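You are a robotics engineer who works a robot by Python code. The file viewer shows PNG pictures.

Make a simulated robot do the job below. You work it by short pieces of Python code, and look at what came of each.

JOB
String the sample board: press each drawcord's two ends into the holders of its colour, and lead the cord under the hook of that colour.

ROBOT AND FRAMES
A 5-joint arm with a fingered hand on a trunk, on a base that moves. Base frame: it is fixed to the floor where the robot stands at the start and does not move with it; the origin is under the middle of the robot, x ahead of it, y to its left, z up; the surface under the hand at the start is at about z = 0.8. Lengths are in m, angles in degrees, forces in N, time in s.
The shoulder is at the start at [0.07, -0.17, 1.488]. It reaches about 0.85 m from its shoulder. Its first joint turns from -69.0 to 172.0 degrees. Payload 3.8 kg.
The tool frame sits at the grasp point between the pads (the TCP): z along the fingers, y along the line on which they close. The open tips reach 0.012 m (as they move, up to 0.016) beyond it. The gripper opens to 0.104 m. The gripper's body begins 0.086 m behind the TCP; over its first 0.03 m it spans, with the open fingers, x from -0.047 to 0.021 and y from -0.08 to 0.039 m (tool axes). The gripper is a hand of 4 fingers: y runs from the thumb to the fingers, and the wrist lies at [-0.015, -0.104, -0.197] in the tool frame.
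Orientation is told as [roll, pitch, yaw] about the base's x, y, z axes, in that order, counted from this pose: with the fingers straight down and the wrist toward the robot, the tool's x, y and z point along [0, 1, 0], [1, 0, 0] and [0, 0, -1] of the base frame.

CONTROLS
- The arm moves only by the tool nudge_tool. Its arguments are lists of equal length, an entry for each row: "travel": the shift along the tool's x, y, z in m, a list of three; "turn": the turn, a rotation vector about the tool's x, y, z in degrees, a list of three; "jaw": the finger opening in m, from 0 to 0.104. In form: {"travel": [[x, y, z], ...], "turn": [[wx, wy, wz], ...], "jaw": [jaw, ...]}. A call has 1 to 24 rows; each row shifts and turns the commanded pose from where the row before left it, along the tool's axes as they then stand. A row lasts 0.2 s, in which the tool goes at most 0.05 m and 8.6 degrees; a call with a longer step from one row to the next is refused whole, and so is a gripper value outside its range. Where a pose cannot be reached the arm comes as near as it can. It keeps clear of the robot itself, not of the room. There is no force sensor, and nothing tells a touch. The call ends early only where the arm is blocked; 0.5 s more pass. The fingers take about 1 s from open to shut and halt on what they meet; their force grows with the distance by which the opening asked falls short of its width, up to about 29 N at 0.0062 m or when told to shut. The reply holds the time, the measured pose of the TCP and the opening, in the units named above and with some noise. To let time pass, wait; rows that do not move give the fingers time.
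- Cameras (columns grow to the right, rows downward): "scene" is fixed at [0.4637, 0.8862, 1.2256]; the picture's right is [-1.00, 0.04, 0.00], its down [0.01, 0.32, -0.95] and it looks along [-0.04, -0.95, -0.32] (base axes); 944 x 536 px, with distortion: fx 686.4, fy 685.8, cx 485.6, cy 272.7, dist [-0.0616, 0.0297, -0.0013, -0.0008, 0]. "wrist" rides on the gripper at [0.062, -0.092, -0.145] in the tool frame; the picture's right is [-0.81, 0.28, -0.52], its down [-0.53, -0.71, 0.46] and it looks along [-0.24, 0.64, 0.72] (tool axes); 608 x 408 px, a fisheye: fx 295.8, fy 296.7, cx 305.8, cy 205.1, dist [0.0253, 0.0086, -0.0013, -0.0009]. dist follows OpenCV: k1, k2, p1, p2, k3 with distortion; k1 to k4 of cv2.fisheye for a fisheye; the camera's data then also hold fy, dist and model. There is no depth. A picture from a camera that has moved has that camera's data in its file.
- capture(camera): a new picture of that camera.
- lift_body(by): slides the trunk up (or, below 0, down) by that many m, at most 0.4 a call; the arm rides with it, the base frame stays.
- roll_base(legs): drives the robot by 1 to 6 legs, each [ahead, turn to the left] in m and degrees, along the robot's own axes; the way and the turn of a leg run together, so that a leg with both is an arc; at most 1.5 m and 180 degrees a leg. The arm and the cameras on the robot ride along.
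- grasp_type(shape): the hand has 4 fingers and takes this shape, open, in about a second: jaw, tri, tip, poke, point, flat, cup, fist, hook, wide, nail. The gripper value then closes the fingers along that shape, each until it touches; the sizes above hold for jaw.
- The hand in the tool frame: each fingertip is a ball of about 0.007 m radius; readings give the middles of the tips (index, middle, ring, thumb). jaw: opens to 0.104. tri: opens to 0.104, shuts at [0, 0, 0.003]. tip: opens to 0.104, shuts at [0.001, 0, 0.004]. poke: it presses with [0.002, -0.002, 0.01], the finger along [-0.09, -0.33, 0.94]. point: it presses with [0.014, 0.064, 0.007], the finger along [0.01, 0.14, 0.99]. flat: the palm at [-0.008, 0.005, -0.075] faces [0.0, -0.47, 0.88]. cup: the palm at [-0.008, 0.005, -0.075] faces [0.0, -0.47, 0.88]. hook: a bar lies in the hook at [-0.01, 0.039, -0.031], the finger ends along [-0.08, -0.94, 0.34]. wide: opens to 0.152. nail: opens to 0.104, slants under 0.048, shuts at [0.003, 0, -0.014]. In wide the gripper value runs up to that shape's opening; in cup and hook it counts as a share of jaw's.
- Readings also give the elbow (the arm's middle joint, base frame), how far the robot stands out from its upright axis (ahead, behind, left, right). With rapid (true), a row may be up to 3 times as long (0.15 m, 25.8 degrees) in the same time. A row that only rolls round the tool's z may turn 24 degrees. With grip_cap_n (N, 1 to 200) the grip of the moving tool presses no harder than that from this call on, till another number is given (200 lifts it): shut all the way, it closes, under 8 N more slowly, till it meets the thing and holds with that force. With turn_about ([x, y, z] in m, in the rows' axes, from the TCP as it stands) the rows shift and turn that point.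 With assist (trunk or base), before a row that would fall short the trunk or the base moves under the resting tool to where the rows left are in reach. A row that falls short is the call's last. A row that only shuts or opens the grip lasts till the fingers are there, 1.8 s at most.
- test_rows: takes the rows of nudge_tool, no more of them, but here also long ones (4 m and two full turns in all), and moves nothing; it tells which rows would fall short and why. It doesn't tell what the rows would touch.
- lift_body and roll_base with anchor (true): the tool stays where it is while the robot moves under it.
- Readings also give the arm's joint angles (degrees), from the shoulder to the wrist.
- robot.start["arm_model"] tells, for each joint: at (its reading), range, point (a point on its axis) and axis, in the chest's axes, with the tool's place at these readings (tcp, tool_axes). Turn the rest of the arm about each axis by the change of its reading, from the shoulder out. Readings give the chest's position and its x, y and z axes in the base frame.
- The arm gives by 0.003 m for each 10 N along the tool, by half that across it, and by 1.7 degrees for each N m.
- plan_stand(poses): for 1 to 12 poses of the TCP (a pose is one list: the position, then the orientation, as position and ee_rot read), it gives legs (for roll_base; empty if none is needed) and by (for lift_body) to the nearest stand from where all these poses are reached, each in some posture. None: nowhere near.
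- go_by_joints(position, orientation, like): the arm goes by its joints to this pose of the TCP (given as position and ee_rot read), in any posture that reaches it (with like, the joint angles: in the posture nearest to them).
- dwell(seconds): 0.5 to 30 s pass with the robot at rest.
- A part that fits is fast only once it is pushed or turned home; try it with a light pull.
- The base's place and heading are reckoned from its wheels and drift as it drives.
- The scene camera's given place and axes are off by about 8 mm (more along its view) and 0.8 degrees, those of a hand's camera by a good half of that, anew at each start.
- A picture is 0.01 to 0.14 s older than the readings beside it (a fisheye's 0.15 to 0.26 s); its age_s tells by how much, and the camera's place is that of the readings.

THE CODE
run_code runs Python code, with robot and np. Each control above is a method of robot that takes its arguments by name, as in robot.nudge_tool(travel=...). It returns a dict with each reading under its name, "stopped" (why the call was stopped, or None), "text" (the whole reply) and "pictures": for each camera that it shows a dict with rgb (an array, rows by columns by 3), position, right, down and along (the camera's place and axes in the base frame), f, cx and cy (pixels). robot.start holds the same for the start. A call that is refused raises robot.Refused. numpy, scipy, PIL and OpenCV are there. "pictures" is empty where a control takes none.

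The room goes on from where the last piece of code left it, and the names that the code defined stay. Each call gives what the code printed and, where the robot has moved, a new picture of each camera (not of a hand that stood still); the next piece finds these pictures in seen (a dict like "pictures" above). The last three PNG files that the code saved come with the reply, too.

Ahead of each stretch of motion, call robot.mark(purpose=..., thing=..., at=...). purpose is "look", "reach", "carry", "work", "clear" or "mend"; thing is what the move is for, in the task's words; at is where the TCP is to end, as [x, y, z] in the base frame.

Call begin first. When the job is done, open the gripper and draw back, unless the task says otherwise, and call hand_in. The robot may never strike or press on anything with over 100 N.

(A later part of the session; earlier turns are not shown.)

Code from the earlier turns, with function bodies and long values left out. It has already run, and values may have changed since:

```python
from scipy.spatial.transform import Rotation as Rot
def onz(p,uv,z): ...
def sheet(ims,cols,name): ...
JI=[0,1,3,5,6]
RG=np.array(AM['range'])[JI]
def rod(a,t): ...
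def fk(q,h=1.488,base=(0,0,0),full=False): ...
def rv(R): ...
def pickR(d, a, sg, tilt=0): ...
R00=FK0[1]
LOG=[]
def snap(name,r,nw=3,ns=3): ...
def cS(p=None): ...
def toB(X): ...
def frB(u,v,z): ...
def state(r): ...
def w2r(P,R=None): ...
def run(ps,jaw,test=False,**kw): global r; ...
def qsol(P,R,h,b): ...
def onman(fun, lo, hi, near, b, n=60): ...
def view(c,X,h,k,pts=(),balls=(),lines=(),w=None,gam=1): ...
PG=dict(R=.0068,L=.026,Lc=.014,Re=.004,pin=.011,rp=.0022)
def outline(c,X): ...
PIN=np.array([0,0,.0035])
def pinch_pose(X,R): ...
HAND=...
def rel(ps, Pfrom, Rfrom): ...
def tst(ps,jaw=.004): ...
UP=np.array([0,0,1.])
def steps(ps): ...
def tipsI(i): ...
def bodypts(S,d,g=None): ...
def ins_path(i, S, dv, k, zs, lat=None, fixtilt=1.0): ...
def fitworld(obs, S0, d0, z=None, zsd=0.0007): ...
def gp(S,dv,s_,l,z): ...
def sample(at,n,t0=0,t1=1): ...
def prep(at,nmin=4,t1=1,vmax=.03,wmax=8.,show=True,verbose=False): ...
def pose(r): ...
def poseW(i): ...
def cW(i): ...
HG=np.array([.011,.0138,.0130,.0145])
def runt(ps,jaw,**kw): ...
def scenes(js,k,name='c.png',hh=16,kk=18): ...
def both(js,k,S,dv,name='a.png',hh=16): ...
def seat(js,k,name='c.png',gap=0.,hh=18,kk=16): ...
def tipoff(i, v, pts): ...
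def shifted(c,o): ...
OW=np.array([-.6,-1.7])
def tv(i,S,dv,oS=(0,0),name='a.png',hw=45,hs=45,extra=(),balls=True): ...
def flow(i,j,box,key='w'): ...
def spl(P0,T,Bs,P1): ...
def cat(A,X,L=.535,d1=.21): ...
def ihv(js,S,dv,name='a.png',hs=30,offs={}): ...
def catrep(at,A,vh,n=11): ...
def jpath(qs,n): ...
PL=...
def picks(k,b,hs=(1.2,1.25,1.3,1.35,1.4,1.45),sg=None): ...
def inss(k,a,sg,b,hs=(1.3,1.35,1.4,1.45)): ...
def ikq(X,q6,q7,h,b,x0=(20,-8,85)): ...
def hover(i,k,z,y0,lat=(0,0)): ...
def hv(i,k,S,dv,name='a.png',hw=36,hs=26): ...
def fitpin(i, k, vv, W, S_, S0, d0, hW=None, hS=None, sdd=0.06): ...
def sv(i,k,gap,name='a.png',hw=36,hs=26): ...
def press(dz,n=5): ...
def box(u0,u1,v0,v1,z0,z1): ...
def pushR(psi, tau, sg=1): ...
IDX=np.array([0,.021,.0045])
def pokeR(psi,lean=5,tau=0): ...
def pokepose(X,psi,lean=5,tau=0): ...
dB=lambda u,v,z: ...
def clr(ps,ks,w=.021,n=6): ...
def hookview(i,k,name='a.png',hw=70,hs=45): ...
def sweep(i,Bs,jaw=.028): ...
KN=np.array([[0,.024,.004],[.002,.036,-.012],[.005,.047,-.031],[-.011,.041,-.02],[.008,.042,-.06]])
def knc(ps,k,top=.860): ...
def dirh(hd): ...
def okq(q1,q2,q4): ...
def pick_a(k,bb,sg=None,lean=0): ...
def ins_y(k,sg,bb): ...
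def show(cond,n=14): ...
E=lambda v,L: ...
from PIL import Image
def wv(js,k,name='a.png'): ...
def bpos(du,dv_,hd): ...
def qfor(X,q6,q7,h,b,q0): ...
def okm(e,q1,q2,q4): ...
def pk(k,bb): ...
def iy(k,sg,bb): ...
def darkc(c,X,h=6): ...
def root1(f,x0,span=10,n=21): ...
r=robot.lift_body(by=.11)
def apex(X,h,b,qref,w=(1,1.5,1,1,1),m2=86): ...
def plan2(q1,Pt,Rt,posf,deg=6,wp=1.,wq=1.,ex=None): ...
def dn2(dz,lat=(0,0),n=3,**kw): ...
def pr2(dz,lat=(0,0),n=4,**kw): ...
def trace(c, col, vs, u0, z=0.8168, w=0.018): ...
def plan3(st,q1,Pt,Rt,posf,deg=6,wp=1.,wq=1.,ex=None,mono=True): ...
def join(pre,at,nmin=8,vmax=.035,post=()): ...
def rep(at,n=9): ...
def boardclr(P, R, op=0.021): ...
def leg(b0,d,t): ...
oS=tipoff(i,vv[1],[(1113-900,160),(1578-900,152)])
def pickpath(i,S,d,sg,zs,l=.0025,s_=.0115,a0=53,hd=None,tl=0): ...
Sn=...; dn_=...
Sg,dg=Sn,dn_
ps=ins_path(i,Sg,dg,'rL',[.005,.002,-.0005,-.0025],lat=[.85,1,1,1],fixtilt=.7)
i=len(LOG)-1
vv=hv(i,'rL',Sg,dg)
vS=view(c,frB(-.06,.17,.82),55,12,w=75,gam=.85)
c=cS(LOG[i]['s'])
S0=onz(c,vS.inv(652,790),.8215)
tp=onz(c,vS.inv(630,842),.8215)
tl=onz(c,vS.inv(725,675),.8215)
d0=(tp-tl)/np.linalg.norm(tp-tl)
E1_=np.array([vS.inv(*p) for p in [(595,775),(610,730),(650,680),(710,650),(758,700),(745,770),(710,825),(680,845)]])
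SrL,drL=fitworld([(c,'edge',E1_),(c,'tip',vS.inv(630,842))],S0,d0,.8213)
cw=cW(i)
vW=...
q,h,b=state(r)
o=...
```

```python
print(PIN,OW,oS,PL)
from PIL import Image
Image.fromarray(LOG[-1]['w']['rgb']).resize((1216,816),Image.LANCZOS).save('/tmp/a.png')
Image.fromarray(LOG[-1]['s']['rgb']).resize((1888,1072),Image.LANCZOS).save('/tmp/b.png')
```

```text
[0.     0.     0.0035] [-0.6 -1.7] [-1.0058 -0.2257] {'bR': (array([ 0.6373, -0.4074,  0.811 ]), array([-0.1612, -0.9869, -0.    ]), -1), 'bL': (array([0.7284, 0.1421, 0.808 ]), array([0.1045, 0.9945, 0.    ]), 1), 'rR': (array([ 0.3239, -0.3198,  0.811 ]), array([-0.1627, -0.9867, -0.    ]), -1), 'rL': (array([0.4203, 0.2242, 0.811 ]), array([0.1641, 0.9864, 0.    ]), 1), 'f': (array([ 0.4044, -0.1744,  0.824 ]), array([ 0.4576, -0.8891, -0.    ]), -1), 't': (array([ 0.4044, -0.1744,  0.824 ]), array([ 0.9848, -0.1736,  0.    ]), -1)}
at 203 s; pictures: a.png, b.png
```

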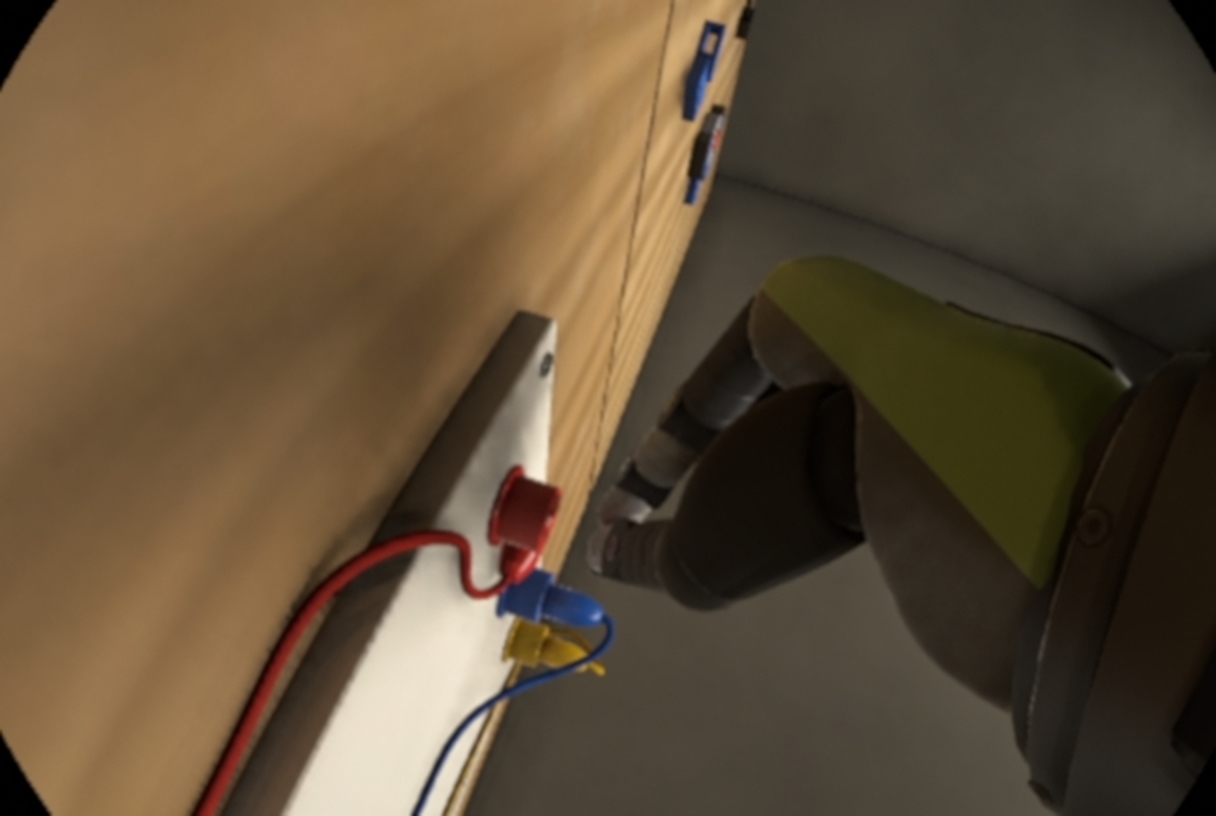

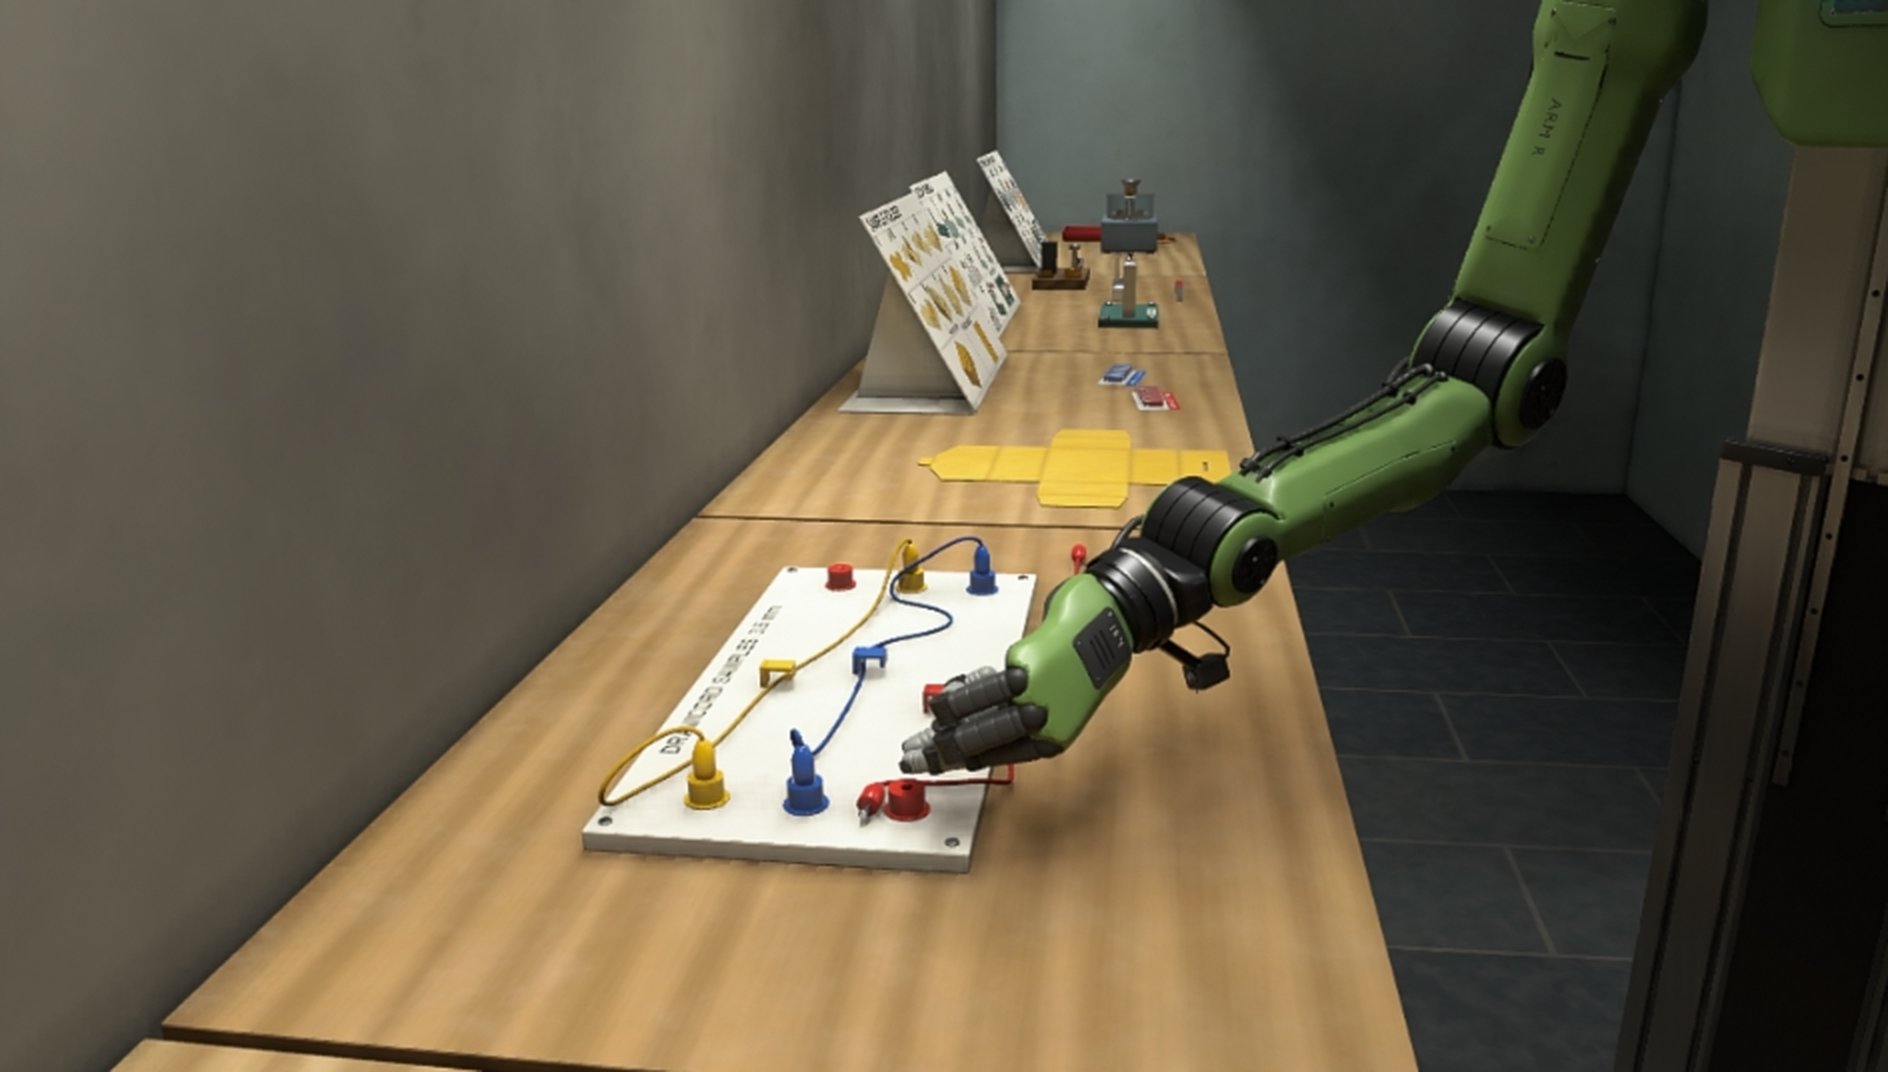

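```python
print(PG,HG,KN,HAND,IDX,RG,JI)
print(r['text'])
i=len(LOG)-1
sheet([view(cS(LOG[i]['s']),frB(-.05,.17,.82),60,8,gam=.8,w=70),view(cW(i),frB(-.05,.17,.82),60,8,gam=.8,w=70)],2,'/tmp/a.png')
```

```text
{'R': 0.0068, 'L': 0.023, 'Lc': 0.0115, 'Re': 0.004, 'pin': 0.012, 'rp': 0.0023} [0.0108 0.014  0.0144 0.0158] [[ 0.     0.024  0.004]
 [ 0.002  0.036 -0.012]
 [ 0.005  0.047 -0.031]
 [-0.011  0.041 -0.02 ]
 [ 0.008  0.042 -0.06 ]] [[ 0.01    0.036  -0.088 ]
 [ 0.005   0.0505 -0.031 ]
 [ 0.      0.035   0.003 ]
 [ 0.     -0.035   0.003 ]
 [-0.011   0.041  -0.02  ]
 [-0.04    0.036  -0.07  ]
 [-0.047   0.     -0.09  ]
 [ 0.062  -0.092  -0.145 ]
 [-0.015  -0.104  -0.197 ]
 [-0.035   0.035  -0.022 ]] [0.     0.021  0.0045] [[ -66.  170.]
 [ -23.  147.]
 [   2.  144.]
 [-115.  115.]
 [-172.  172.]] [0, 1, 3, 5, 6]
clock: 202.8
position: [0.4748, 0.1616, 0.8536]
ee_rot: [-64.4, 1.2, 82.6]
gripper_width: 0.0069
shape: tip
fingertips: [[0.0019, 0.0043, 0.003], [-0.0083, -0.0027, -0.0577], [-0.0252, -0.0051, -0.0651], [0.0012, -0.0076, 0.0006]]
joint angles: [6.9, 8.8, 0.0, 74.3, 0.0, -12.4, -65.6]
elbow: [0.0579, -0.0704, 1.0257]
joints allow a turn about the tool's z of: [0.0, 0.0]
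trunk travel left (down, up): [-0.807, 0.133]
robot x, y, heading: [-0.183, 0.0274, 36.6]
stands out: [0.625, 0.272, 0.309, 0.309]
chest position: [-0.1839, 0.0267, 1.3558]
chest axes: [[0.8037, 0.5951, -0.0001], [-0.5951, 0.8037, 0.0002], [0.0002, -0.0001, 1.0]]
at 203 s; pictures: none, as the robot has not moved
```

```python
import os;print(os.getcwd())
sheet([view(cS(LOG[i]['s']),frB(-.05,.17,.82),60,6,gam=.8,w=70),view(cW(i),frB(-.05,.17,.82),60,6,gam=.8,w=70)],2,'c.png')
print(toB(SrL),drL)
```

```text
/workdir/runs/start0
[-0.0401  0.1992  0.8216] [0.2246 0.9743 0.0163]
at 203 s; pictures: c.png
```

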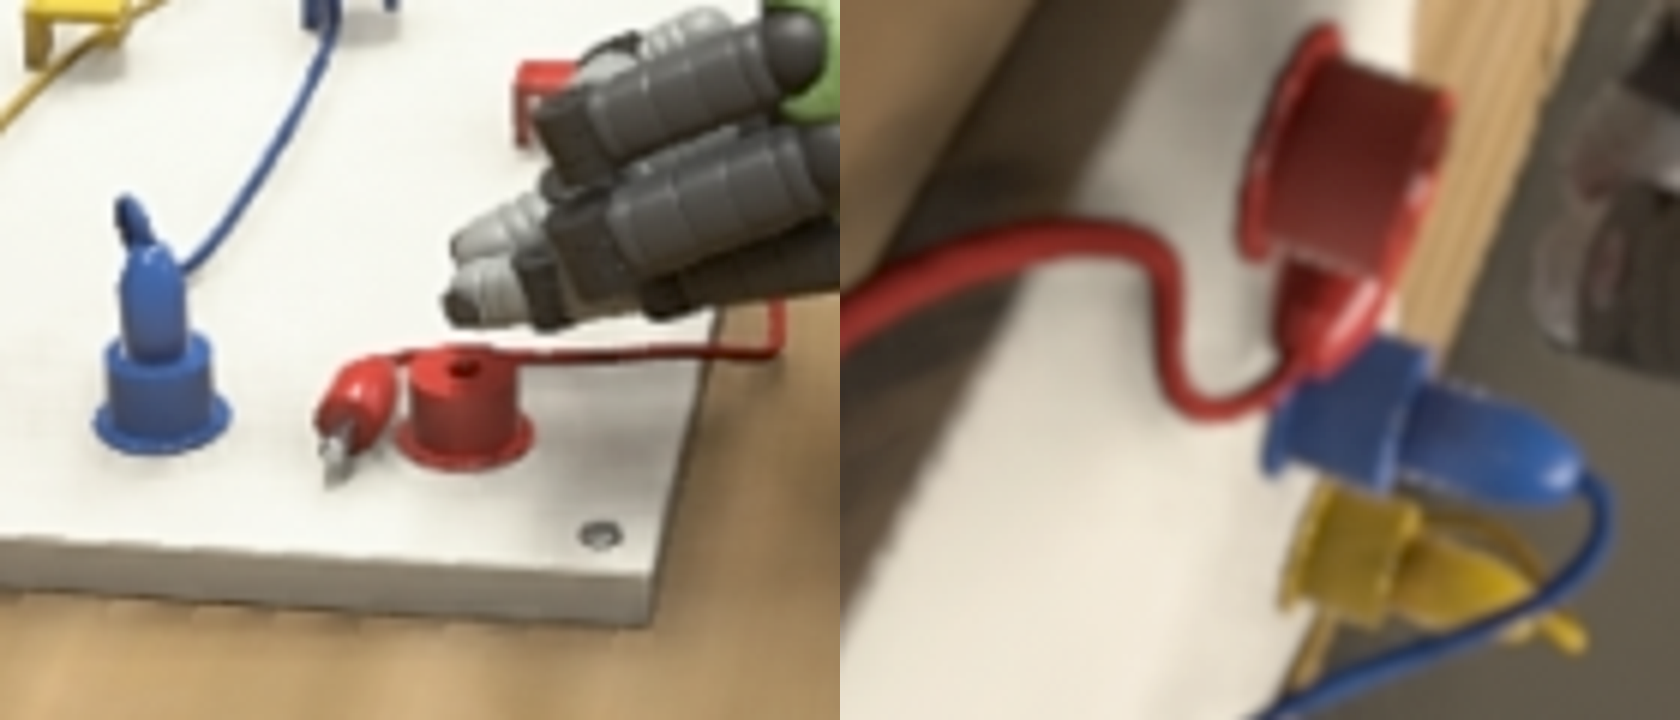

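```python
q,h,b=state(r);print(q,h,b)
print('pick rR',picks('rR',b,hs=(1.2,1.225,1.25,1.275,1.3,1.325,1.356)))
for a in (42,46,50,54):print(a,inss('rR',a,-1,b,hs=(1.2,1.225,1.25,1.275,1.3,1.356)))
c=cS(LOG[i]['s']);X,d,_=PL['rR'];print(toB(X))
S0=X*[1,1,0]+[0,0,.8085]+d*.011
sheet([view(c,X,24,18,gam=.8,lines=[outline(c,bodypts(S0,d))]),view(c,X,24,18,gam=.8)],2,'a.png')
print([(n,l['name']) for n,l in enumerate(LOG)])
```

```text
[  6.9   8.8  74.3 -12.4 -65.6] 1.3558 (-0.1834, 0.027200000000000002, np.float64(36.51811301590672))
pick rR h1.25 a43[-40 63 109 -88] h1.27 a48[-40 61 106 -82] h1.30 a54[-41 60 103 -73] h1.32 a60[-42 59 99 -65] h1.32 a75[-57 72 98 -45] h1.36 a69[-42 57 92 -51] h1.36 a77[-48 61 91 -41]
42 h1.20 y-5[  2  53  89 -90] h1.23 y0[ -2  53  87 -82] h1.23 y66[-35  79  70   5] h1.25 y8[ -7  54  86 -71] h1.27 y18[-11  55  83 -58] h1.30 y29[-14  55  77 -41] h1.36 y39[ -9  48  60 -20]
46 h1.20 y0[ -4  56  92 -83] h1.20 y75[-33  79  62  21] h1.23 y8[-10  58  90 -72] h1.23 y34[-33  76  89 -39] h1.23 y67[-31  75  66  10] h1.25 y23[-20  62  87 -51] h1.25 y29[-24  65  86 -43] h1.25 y58[-29  70  71  -3] h1.27 y48[-24  64  73 -15] h1.30 y45[-19  58  70 -16] h1.36 y44[-9 49 55 -9]
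50 h1.20 y8[-14  62  94 -73] h1.20 y25[-35  79  94 -50] h1.20 y74[-30  76  61  23] h1.23 y68[-28  72  63  15] h1.25 y61[-26  68  65   7] h1.27 y56[-22  63  65   1] h1.30 y52[-18  58  63  -2] h1.36 y48[-7 48 50  1]
54 h1.20 y73[-27  73  58  27] h1.23 y68[-25  69  60  20] h1.25 y63[-22  65  60  14] h1.27 y59[-19  61  59  10] h1.30 y55[-15  56  57   8] h1.36 y50[-5 47 43 10]
[-0.1387 -0.3091  0.811 ]
[(0, 'start'), (1, 'turn'), (2, 'above yR high'), (3, 'above yR'), (4, 'astride yR'), (5, 'pinched yR'), (6, 'carry yR mid'), (7, 'hover hyR'), (8, 'mouth hyR'), (9, 'pressed hyR'), (10, 'over fallen yR'), (11, 'astride fallen yR'), (12, 'narrowed fallen yR'), (13, 'shifted fallen yR'), (14, 'shifted fallen yR'), (15, 'pinched fallen yR'), (16, 'lifted yR'), (17, 'hover2 hyR'), (18, 'dip hyR'), (19, 'press1 hyR'), (20, 'press2 hyR'), (21, 'regrip hyR'), (22, 'closed hyR'), (23, 'press hyR'), (24, 'press2 hyR'), (25, 'press3 hyR'), (26, 'pull hyR'), (27, 'open hyR'), (28, 'over yL'), (29, 'near yL'), (30, 'at yL'), (31, 'grip yL'), (32, 'grip yL2'), (33, 'lift yL'), (34, 'dwell yL'), (35, 'dwell2 yL'), (36, 'up yL'), (37, 'top yL'), (38, 'low yL'), (39, 'turned yL'), (40, 'hover hyL'), (41, 'mouth hyL'), (42, 'in hyL'), (43, 'in2 hyL'), (44, 'regrip hyL'), (45, 'press hyL'), (46, 'straighten hyL'), (47, 'straighten2 hyL'), (48, 'press2 hyL'), (49, 'press3 hyL'), (50, 'open hyL'), (51, 'over yhook'), (52, 'pushed y'), (53, 'above y hook'), (54, 'near bR'), (55, 'at bR'), (56, 'at bR2'), (57, 'grip bR'), (58, 'up bR'), (59, 'mid bR'), (60, 'hover hbR'), (61, 'mouth hbR'), (62, 'dip hbR'), (63, 'near bL'), (64, 'light bL'), (65, 'seat bL'), (66, 'lift bL'), (67, 'hover bL'), (68, 'mouth bL'), (69, 'dip bL'), (70, 'dip bL2'), (71, 'dip bL3'), (72, 'press bL'), (73, 'press bL2'), (74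, 'open bL'), (75, 'clear bL'), (76, 'stand3'), (77, 'over f bR'), (78, 'near f bR'), (79, 'at f bR'), (80, 'light f bR'), (81, 'seat f bR'), (82, 'lift f bR'), (83, 'up f bR'), (84, 'rise f bR'), (85, 'rise2 f bR'), (86, 'land f bR'), (87, 'hover bR'), (88, 'mouth bR'), (89, 'dip bR'), (90, 'dip2 bR'), (91, 'open bR'), (92, 'regrip bR'), (93, 'press bR'), (94, 'press2 bR'), (95, 'press3 bR'), (96, 'open2 bR'), (97, 'over bhook'), (98, 'over bhook'), (99, 'pushed b'), (100, 'pushed2 b'), (101, 'near rL'), (102, 'at rL'), (103, 'light rL'), (104, 'seat rL'), (105, 'lift rL'), (106, 'hover rL'), (107, 'mouth rL')]
at 203 s; pictures: a.png
```

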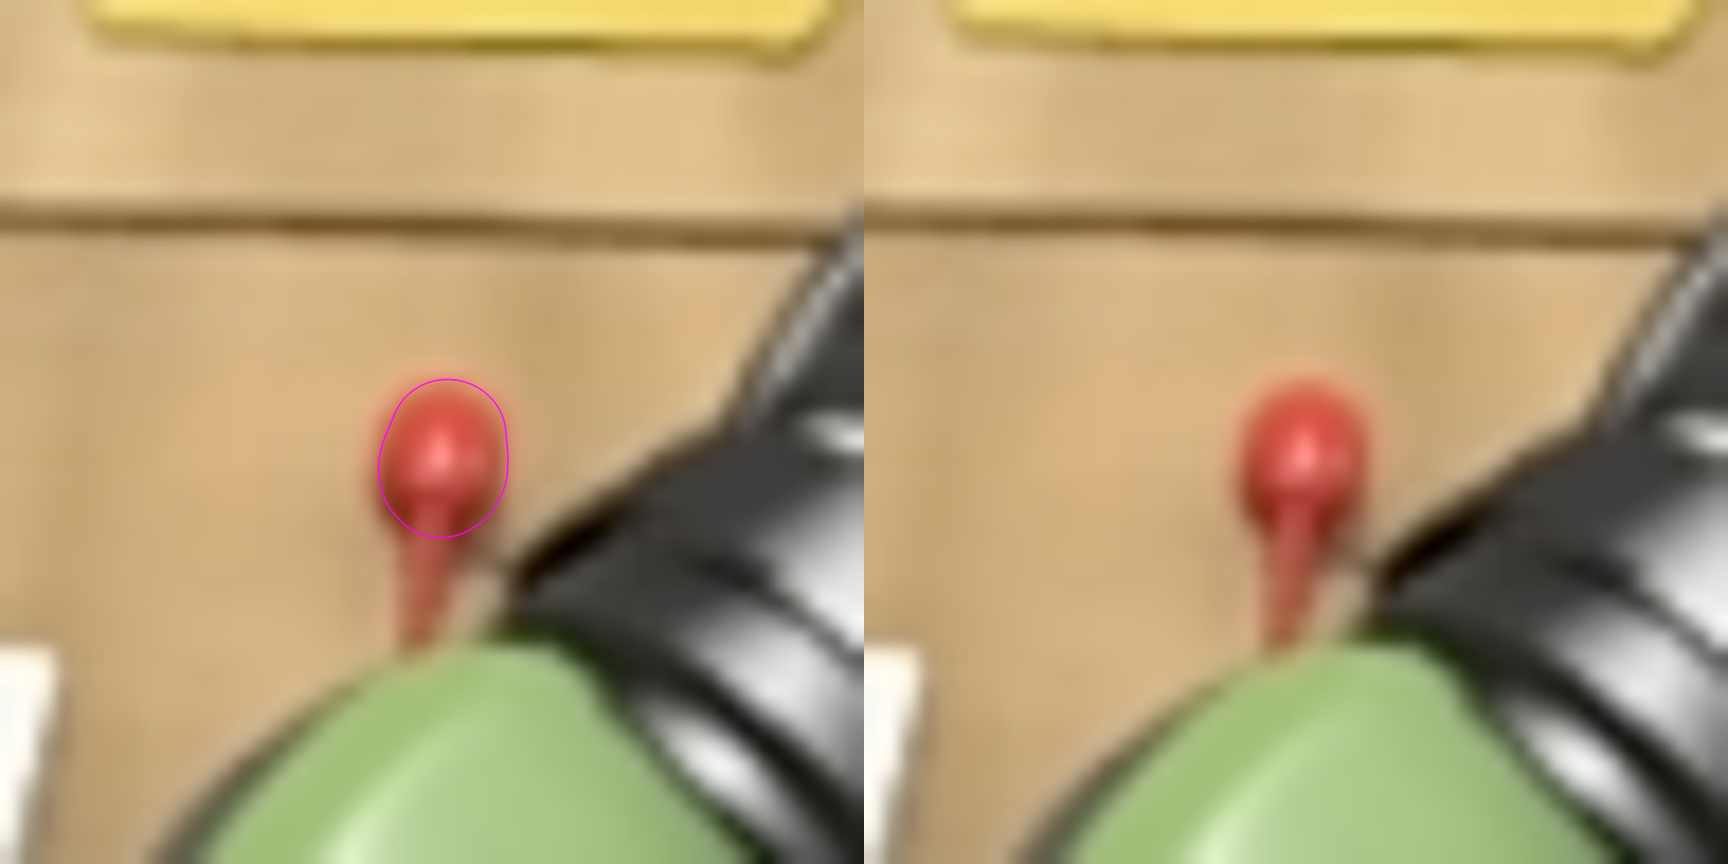

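```python
SrR,drR=S0.copy(),d.copy()
hT=1.278;dzT=h-hT
fun=lambda a:(*pinch_pose(gp(SrR,drR,.0115,.0025,.8085+.026+dzT),pickR(drR,a,-1)),h)
a_,Pt,Rt,q1=onman(fun,40,58,49,b);print(a_,q1)
P0,R0=pose(r)
at=plan3((P0,R0),q1,Pt,Rt,spl(P0,[.15,.4,.7],[(-.092,.175,.89),(-.135,.06,.94),(-.15,-.15,.955)],Pt))
rep(at,11)
ps=prep(at,nmin=14,vmax=.04)
```

```text
44.168554415881445 [-39.1568  62.7893 108.4395 -87.5369  64.2049]
0.0 [-0.072  0.191  0.854] [  7.   9.  74. -12. -66.] idx [-0.069  0.212  0.852] thumb [-0.067  0.17   0.852] cam [-0.226  0.094  0.862]
0.1 [-0.084  0.184  0.877] [  6.  10.  86. -31. -53.] idx [-0.078  0.205  0.877] thumb [-0.082  0.163  0.873] cam [-0.249  0.107  0.876]
0.2 [-0.102  0.161  0.902] [  5.  12.  97. -50. -40.] idx [-0.094  0.181  0.905] thumb [-0.103  0.141  0.895] cam [-0.276  0.105  0.9  ]
0.3 [-0.119  0.118  0.924] [  4.  15. 107. -66. -28.] idx [-0.109  0.137  0.928] thumb [-0.123  0.099  0.916] cam [-0.298  0.083  0.931]
0.4 [-0.134  0.059  0.94 ] [  1.  21. 114. -81. -16.] idx [-0.121  0.076  0.944] thumb [-0.141  0.041  0.932] cam [-0.314  0.044  0.964]
0.5 [-0.144 -0.01   0.95 ] [ -3.  29. 119. -91.  -3.] idx [-0.129  0.005  0.952] thumb [-0.155 -0.027  0.943] cam [-0.321 -0.002  0.995]
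0.6 [-0.15  -0.081  0.955] [ -8.  38. 122. -98.   9.] idx [-0.133 -0.069  0.954] thumb [-0.163 -0.097  0.949] cam [-0.317 -0.046  1.02 ]
0.7 [-0.15  -0.148  0.955] [ -16.   46.  121. -101.   22.] idx [-0.131 -0.139  0.952] thumb [-0.167 -0.161  0.951] cam [-0.303 -0.083  1.032]
0.8 [-0.147 -0.208  0.947] [-24.  53. 118. -99.  36.] idx [-0.127 -0.202  0.943] thumb [-0.166 -0.218  0.945] cam [-0.282 -0.113  1.026]
0.9 [-0.142 -0.261  0.932] [-32.  59. 114. -94.  50.] idx [-0.121 -0.259  0.928] thumb [-0.162 -0.268  0.931] cam [-0.257 -0.138  1.003]
1.0 [-0.136 -0.306  0.915] [-39.  63. 108. -88.  64.] idx [-0.115 -0.309  0.912] thumb [-0.157 -0.309  0.912] cam [-0.228 -0.159  0.971]
18 row 2, 3, 4, 5, 7, 14, 15, 16, 17, 18 (row 2:  short by 0.014 m and 6.
19 row 2, 3, 4, 5, 7, 16, 17, 18, 19 (row 2:  short by 0.013 m and 6.0 de
20 row 2, 3, 4, 5, 7, 13, 17, 18, 19, 20 (row 2:  short by 0.012 m and 5.
21 row 2, 3, 4, 5, 7, 9, 13, 17, 18, 19, 20, 21 (row 2:  short by 0.011 m
22 row 2, 3, 4, 5, 7, 9, 13, 16, 18, 19, 20, 21 (row 2:  short by 0.006 m
23 row 2, 3, 4, 5, 7, 9, 16, 19, 20, 21, 22 (row 2:  short by 0.01 m and 
24 row 2, 3, 4, 5, 7, 9, 16, 20, 21, 22, 23 (row 2:  short by 0.009 m and
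25 row 2, 3, 4, 5, 7, 9, 17, 20, 21, 22, 23, 24 (row 2:  short by 0.009 m
Traceback (most recent call last):
  File "code242", line 8, in <module>
    ps=prep(at,nmin=14,vmax=.04)
  File "code48", line 34, in prep
    raise RuntimeError('no path')
RuntimeError: no path
at 203 s; pictures: scene, wrist
```

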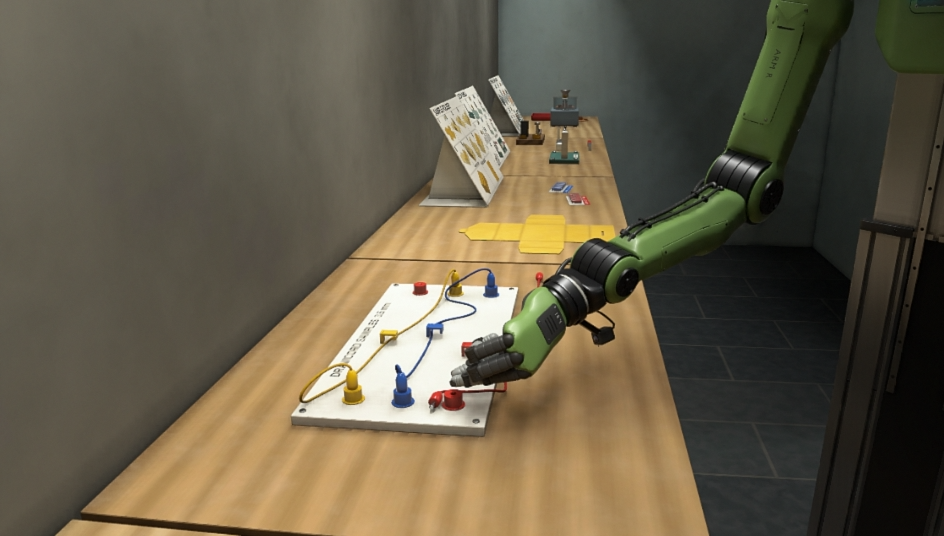

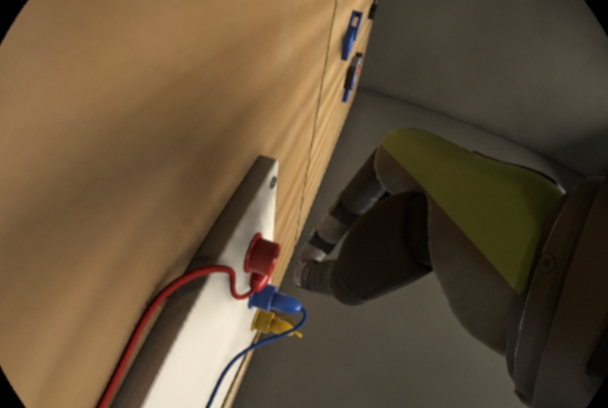

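```python
ps,qs=sample(at,22);o=run(ps,.028,test=True);print(qs.round());print(qsol(*pose(r),h,b))
```

```text
would fall short: row 2, 3, 4, 5, 7, 9, 13, 16, 18, 19, 20, 21 (row 2: the arm can't take that pose from this posture; short by 0.006 m and 4.0 degrees; another posture of the arm reaches the last pose; with assist the robot looks for a place from which the rows are in reach)
fingertips at the last pose, as now bent (base frame): [[0.334, -0.321, 0.912], [0.33, -0.29, 0.955], [0.327, -0.294, 0.972], [0.323, -0.319, 0.913]]
[[   7.    9.   77.  -16.  -63.]
 [   6.    9.   81.  -23.  -58.]
 [   6.   10.   87.  -34.  -51.]
 [   6.   11.   94.  -45.  -44.]
 [   5.   13.  100.  -55.  -36.]
 [   4.   15.  105.  -64.  -30.]
 [   3.   17.  110.  -72.  -23.]
 [   2.   20.  113.  -79.  -17.]
 [   0.   24.  116.  -85.  -12.]
 [  -2.   27.  118.  -89.   -6.]
 [  -4.   31.  120.  -93.   -1.]
 [  -6.   35.  121.  -96.    5.]
 [  -9.   39.  122.  -99.   11.]
 [ -12.   42.  122. -100.   17.]
 [ -16.   46.  121. -101.   23.]
 [ -20.   50.  120. -100.   29.]
 [ -24.   53.  118.  -99.   36.]
 [ -28.   56.  116.  -97.   43.]
 [ -33.   59.  113.  -94.   51.]
 [ -36.   61.  111.  -91.   57.]
 [ -38.   62.  109.  -89.   62.]
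 [ -39.   63.  108.  -88.   64.]]
(np.float64(0.0351876219080504), array([  6.8781,   8.8773,  74.2387, -12.3702, -65.5041]))
at 203 s; pictures: scene, wrist
```

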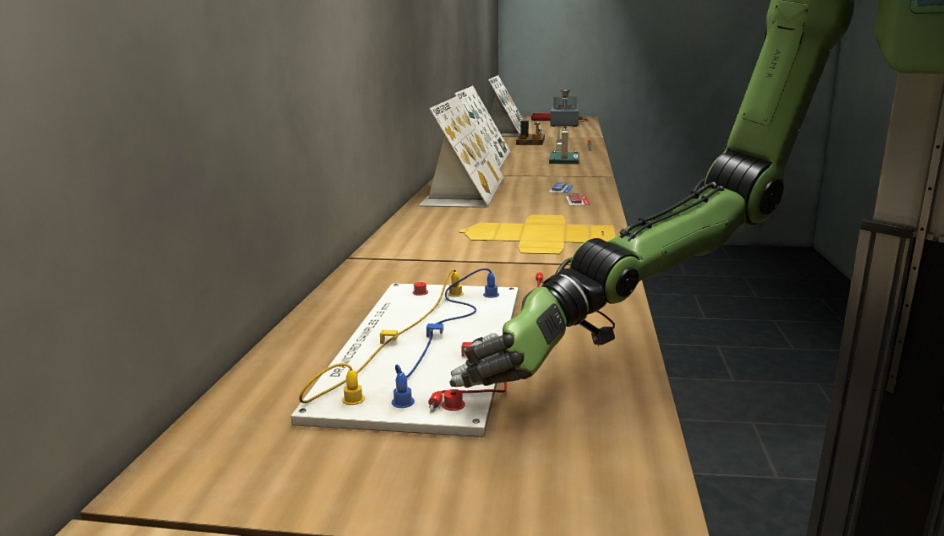

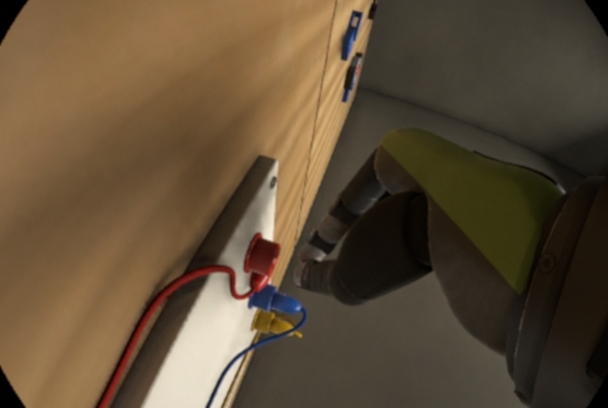

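```python
def tryn(at,ns,L=24):
    for n in ns:
        ps,qs=sample(at,n);t=tst(ps[:L]);print(n,steps(ps),t[:130])
tryn(at,(28,34,40))
# what goes wrong: single joint steps
for dq in ([0,0,4,-7,5],[0,0,4,-7,0],[0,0,4,0,0],[0,0,0,-7,0],[0,0,0,0,5],[0,0,8,-14,10]):
    pa,ra=fk(q,h,b);pp=[fk(q+np.array(dq)*k,h,b) for k in (.5,1,1.5,2)];pp=rel(pp,pa,ra);print(dq,steps(pp),tst(pp)[:140])
```

```text
28 (np.float64(0.0243), np.float64(5.04)) would fall short: row 2, 3, 4, 6, 8, 10, 19, 23, 24 (row 2: the arm can't take that pose from this posture; short by 0.008 m and 4
34 (np.float64(0.0197), np.float64(4.22)) would fall short: row 3, 5, 7, 9, 12, 21 (row 3: the arm can't take that pose from this posture; short by 0.011 m and 5.0 degrees;
40 (np.float64(0.0165), np.float64(3.61)) would fall short: row 3, 5, 7, 9, 12, 16, 23 (row 3: the arm can't take that pose from this posture; short by 0.009 m and 4.0 degr
[0, 0, 4, -7, 5] (np.float64(0.0051), np.float64(2.92)) every row is in reach
[0, 0, 4, -7, 0] (np.float64(0.0054), np.float64(1.5)) would fall short: row 2, 4 (row 2: the arm can't take that pose from this posture; short by 0.005 m and 3.0 degrees; no clear posture reache
[0, 0, 4, 0, 0] (np.float64(0.0176), np.float64(2.0)) would fall short: row 3 (row 3: the arm can't take that pose from this posture; short by 0.016 m and 3.0 degrees; the last pose is in reach 
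[0, 0, 0, -7, 0] (np.float64(0.0136), np.float64(3.5)) would fall short: row 2, 4 (row 2: the arm can't take that pose from this posture; short by 0.012 m and 5.0 degrees; no clear posture reache
[0, 0, 0, 0, 5] (np.float64(0.0017), np.float64(2.5)) would fall short: row 2, 4 (row 2: the arm can't take that pose from this posture; short by 0.003 m and 4.0 degrees; the last pose is in rea
[0, 0, 8, -14, 10] (np.float64(0.0131), np.float64(5.83)) would fall short: row 4 (row 4: the arm can't take that pose from this posture; short by 0.007 m and 4.0 degrees; the last pose is in reach
at 203 s; pictures: scene, wrist
```

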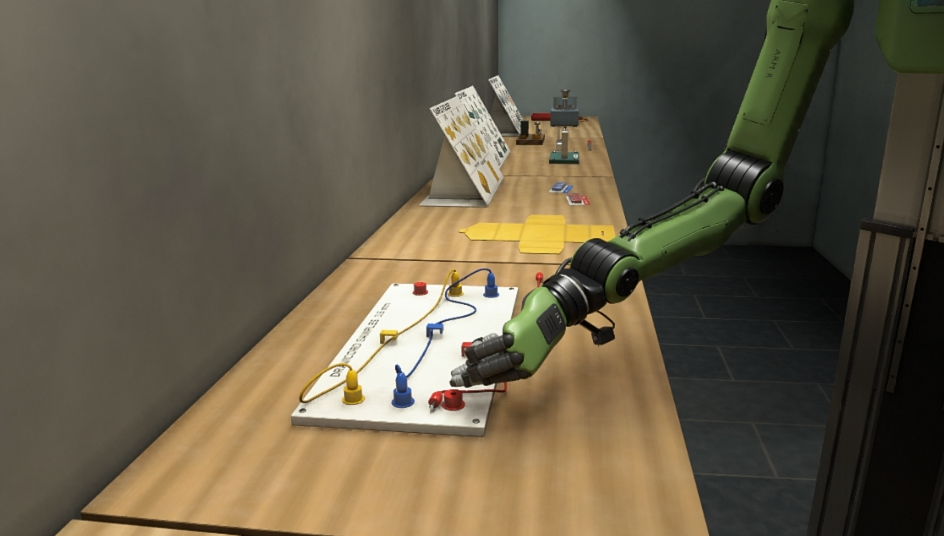

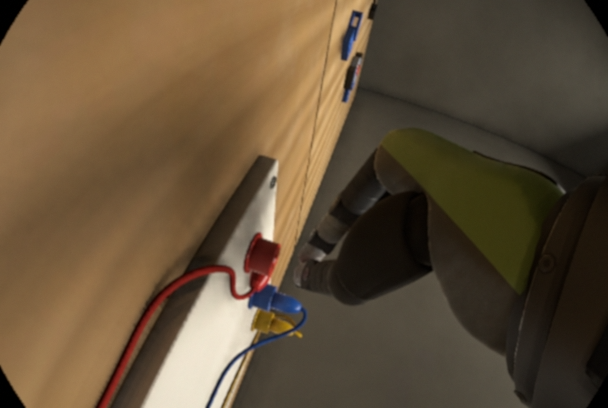

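```python
pa,ra=fk(q,h,b);P0,R0=pose(r)
print(np.round((P0-pa)*1e3,2),np.degrees(rv(R0@ra.T)).round(2),r['position'],r['ee_rot'])
import re
def sh(t): return t[:16] if t.startswith('every') else re.sub(r"the arm can't take that pose from this posture; ",'',t)[17:80]
base=rel([fk(q+np.array([0,0,0,0,5])*k,h,b) for k in (.5,1,1.5,2,2.5,3)],pa,ra)
for ax in (UP,):
  for e in (-3,-2,-1.5,-1,-.5,0,.5,1,1.5,2,3):
    pp=[(P,rod(ax,np.radians(e))@R) for P,R in base];print(e,round(qsol(*pp[0],h,b)[0],2),sh(tst(pp)))
print(sh(tst([(P0,R0)]*3)))
```

```text
[ 0.06 -0.65 -0.51] [ 53.33  45.33 -73.71] [0.4748, 0.1616, 0.8536] [-64.4, 1.2, 82.6]
-3 -5.17  row 1, 3, 5 (row 1: short by 0.002 m and 5.0 degrees; no clear
-2 -4.05  row 1, 3, 5 (row 1: short by 0.002 m and 3.0 degrees; no clear
-1.5 -3.49  row 1, 3, 5 (row 1: short by 0.002 m and 3.0 degrees; no clear
-1 -2.93  row 1, 3, 5 (row 1: short by 0.002 m and 3.0 degrees; no clear
-0.5 -2.38  row 2, 4, 6 (row 2: short by 0.003 m and 4.0 degrees; no clear
0 -1.82  row 2, 4, 6 (row 2: short by 0.003 m and 4.0 degrees; no clear
0.5 -1.26  row 2, 4, 6 (row 2: short by 0.002 m and 3.0 degrees; no clear
1 -0.7  row 3, 5 (row 3: short by 0.003 m and 4.0 degrees; no clear po
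1.5 -0.14  row 3, 5 (row 3: short by 0.003 m and 4.0 degrees; no clear po
2 0.42  row 3, 5 (row 3: short by 0.002 m and 3.0 degrees; no clear po
3 1.54  row 4, 6 (row 4: short by 0.003 m and 4.0 degrees; the last po
every row is in
at 203 s; pictures: scene, wrist
```

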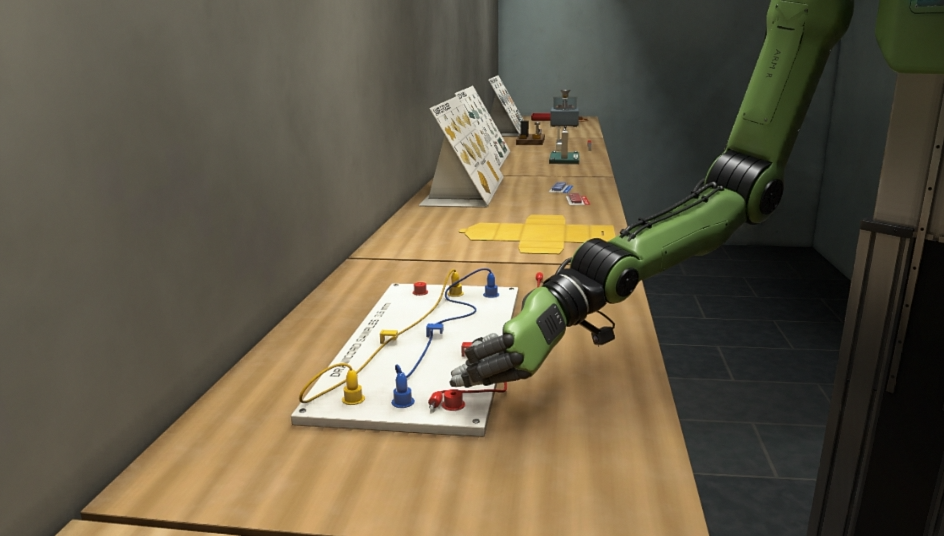

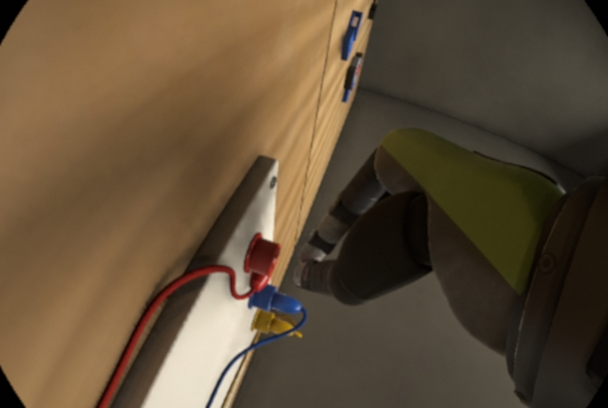

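```python
import types
names=set()
for k_,f_ in list(globals().items()):
    if isinstance(f_,types.FunctionType) and f_.__name__!='<lambda>':
        def gn(co):
            s=set(co.co_names)
            for c_ in co.co_consts:
                if isinstance(c_,types.CodeType):s|=gn(c_)
            return s
        for g_ in gn(f_.__code__):
            if g_ in globals() and not callable(globals()[g_]) and not isinstance(globals()[g_],types.ModuleType):names.add((g_,k_))
D_={}
for g_,k_ in names:D_.setdefault(g_,[]).append(k_)
print({g_:v_[:4] for g_,v_ in sorted(D_.items())})
print(robot.start['arm_model'].keys(),robot.start['arm_model']['tool_axes'],R00)
```

```text
{'AS': ['pk'], 'AX': ['fk'], 'BC': ['upd', 'toB', 'BA', 'frB'], 'CAL': ['stof', 'w2r', 'relocal', 'cTool'], 'E0': ['vres', 'wristsol'], 'EX': ['pushR', 'wv', 'upd', 'dn2'], 'EY': ['pushR', 'upd', 'dn2', 'report'], 'F': ['relocal', 'sv', 'iy', 'ins_y'], 'F0': ['vres', 'wristsol'], 'FK0': ['wristsol'], 'FN': ['BA', 'upd'], 'FT': ['ftres', 'BA', 'relocal'], 'HAND': ['chk'], 'HE': ['BA', 'relocal', 'addh'], 'HF': ['roots'], 'HG': ['hedges', 'relocal', 'addh', 'BA'], 'HH': ['pick_a', 'ins_y'], 'HH2': ['iy', 'pk'], 'HK': ['hookview'], 'IDX': ['pokepose'], 'J7t': ['vres', 'resid'], 'JI': ['state'], 'KEY': ['probe'], 'KN': ['knc'], 'L1': ['vres', 'wristsol'], 'L2': ['vres', 'wristsol'], 'LOG': ['ftres', 'ihv', 'getcam', 'cW'], 'MR': ['campose', 'camof', 'cTool'], 'MT': ['campose', 'camof', 'cTool'], 'OB': ['fixob', 'BA', 'addfeat', 'relocal'], 'OW': ['tv'], 'PG': ['unp', 'fitworld', 'fitplug', 'pinpts'], 'PIN': ['press', 'fitpin', 'pk', 'pr2'], 'PL': ['picks', 'pick_a', 'pk'], 'PO': ['addpo'], 'PROF': ['bodypts'], 'PT': ['vres', 'wristsol', 'fk'], 'R0': ['fk'], 'R00': ['resid'], 'RD': ['R2e', 'e2R'], 'RG': ['ik6',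 'plan2', 'plan3', 'plan'], 'RI': ['ins_y'], 'RI2': ['iy'], 'RING': ['hshape'], 'RP': ['pk'], 'S1': ['BA', 'cS'], 'Sg': ['dn2', 'catrep', 'hover', 'down'], 'T': ['run', 'plan2', 'sdist', 'BA'], 'T0': ['fk'], 'TH': ['ring', 'pinpts', 'bodypts'], 'TR': ['trres', 'BA'], 'U0': ['vres', 'wristsol'], 'UP': ['iy', 'ins_y', 'hover', 'down'], 'W1': ['cTool'], 'WT': ['vres', 'resid'], 'YS': ['iy', 'ins_y'], 'b': ['jt2', 'jtest', 'de'], 'd0': ['unp'], 'dg': ['apex', 'dn2', 'catrep', 'hover'], 'h': ['de', 'jt2', 'jtest'], 'q': ['jtest', 'jt2'], 'q0': ['fk'], 'r': ['plan2', 'steps', 'plan3', 'press'], 'res': ['show'], 'rng': ['allik'], 'robot': ['tst', 'probe', 'run', 'cap'], 'stand': ['BA', 'snap'], 't': ['onm', 'shift'], 'w': ['cc'], 'x': ['cpath', 'ikw', 'relocal', 'fitpin']}
dict_keys(['at', 'range', 'point', 'axis', 'slides', 'tcp', 'tool_axes']) [[-0.0003, 1.0, 0.0001], [1.0, 0.0003, -0.0002], [-0.0002, 0.0001, -1.0]] [[ 0.0001  0.7986 -0.6019]
 [ 1.     -0.0002 -0.0002]
 [-0.0002 -0.6019 -0.7986]]
at 203 s; pictures: none, as the robot has not moved
```

```python
R0=Rot.from_matrix(np.array(robot.start['arm_model']['tool_axes']).T).as_matrix()
pa,ra=fk(q,h,b);Pc,Rc=pose(r);print(np.round((Pc-pa)*1e3,2),np.degrees(rv(Rc@ra.T)).round(2))
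a_,Pt,Rt,q1=onman(fun,40,58,49,b);print(a_,q1)
at=plan3((Pc,Rc),q1,Pt,Rt,spl(Pc,[.15,.4,.7],[(-.092,.175,.89),(-.135,.06,.94),(-.15,-.15,.955)],Pt))
rep(at,11)
ps=prep(at,nmin=14,vmax=.04)
```

```text
[ 0.06 -0.65 -0.51] [ 0.01  0.06 -0.02]
44.168554415881445 [-39.1568  62.7893 108.4395 -87.5369  64.2049]
0.0 [-0.072  0.191  0.854] [  7.   9.  74. -12. -66.] idx [-0.069  0.212  0.852] thumb [-0.067  0.17   0.852] cam [-0.226  0.094  0.862]
0.1 [-0.084  0.184  0.877] [  6.  10.  86. -31. -53.] idx [-0.079  0.205  0.875] thumb [-0.082  0.163  0.874] cam [-0.243  0.104  0.915]
0.2 [-0.102  0.161  0.902] [  5.  12.  97. -50. -40.] idx [-0.094  0.181  0.899] thumb [-0.104  0.14   0.899] cam [-0.261  0.103  0.969]
0.3 [-0.119  0.118  0.924] [  4.  15. 107. -66. -28.] idx [-0.109  0.137  0.92 ] thumb [-0.125  0.098  0.922] cam [-0.275  0.088  1.015]
0.4 [-0.134  0.059  0.94 ] [  1.  21. 114. -81. -16.] idx [-0.121  0.075  0.934] thumb [-0.144  0.04   0.94 ] cam [-0.283  0.064  1.046]
0.5 [-0.144 -0.01   0.95 ] [ -3.  29. 119. -91.  -3.] idx [-0.129  0.002  0.943] thumb [-0.158 -0.026  0.951] cam [-0.284  0.033  1.059]
0.6 [-0.15  -0.081  0.955] [ -8.  38. 122. -98.   9.] idx [-0.132 -0.073  0.947] thumb [-0.167 -0.094  0.957] cam [-0.279 -0.001  1.057]
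0.7 [-0.15  -0.148  0.955] [ -16.   46.  121. -101.   22.] idx [-0.131 -0.144  0.947] thumb [-0.169 -0.158  0.957] cam [-0.268 -0.038  1.042]
0.8 [-0.147 -0.208  0.947] [-24.  53. 118. -99.  36.] idx [-0.127 -0.207  0.941] thumb [-0.167 -0.215  0.948] cam [-0.254 -0.079  1.018]
0.9 [-0.142 -0.261  0.932] [-32.  59. 114. -94.  50.] idx [-0.121 -0.262  0.928] thumb [-0.163 -0.266  0.932] cam [-0.241 -0.12   0.993]
1.0 [-0.136 -0.306  0.915] [-39.  63. 108. -88.  64.] idx [-0.115 -0.309  0.912] thumb [-0.157 -0.309  0.912] cam [-0.228 -0.159  0.971]
rows 22 (np.float64(0.032), np.float64(7.84)) q range [ -39.    9.   76. -100.  -63.] [  7.  63. 122. -16.  64.]
max u [-0.1   -0.086 -0.071 -0.07  -0.086 -0.1   -0.125 -0.228 -0.238 -0.076] 
min z [0.889 0.867 0.856 0.857 0.876 0.925 0.941 0.871 0.964 0.898]
at 203 s; pictures: scene, wrist
```

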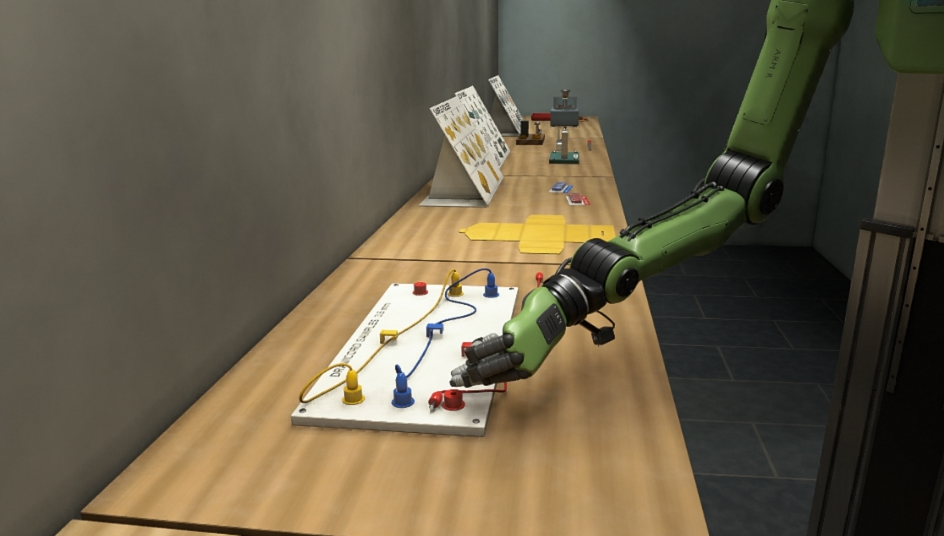

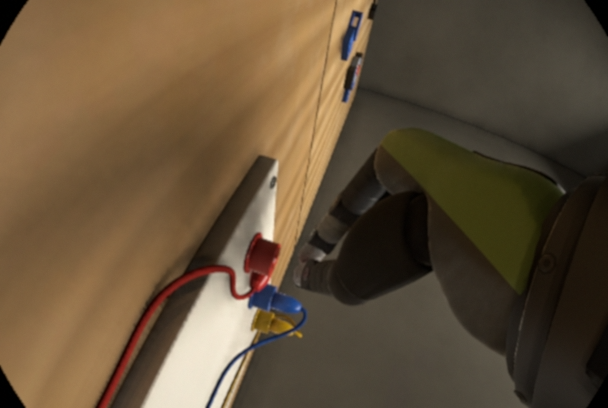

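```python
robot.mark(purpose='reach',thing="red drawcord's right end",at=[float(x) for x in w2r(gp(SrR,drR,.0115,0,.81))])
jaw=np.r_[np.linspace(.004,.028,6),[.028]*(len(ps)-5)]
run(ps+ps[-1:],jaw);snap('over rR',r);i=len(LOG)-1
vv=tv(i,SrR,drR,oS,hw=40,hs=30)
```

```text
t 208.1 stopped None P [ 0.3297 -0.319   0.9144] B [-0.1355 -0.3066  0.9144] e [-45.9, 0.1, -9.3] w 0.0253 q [-39.1  62.8 108.4 -87.5  64. ] h 1.3558
["joints allow a turn about the tool's z of: [0.0, 0.0]"]
  err mm [ 0.6 -0.7 -0.3] deg [-0.09  0.09  0.1 ]
at 208 s; pictures: scene, wrist, a.png
```

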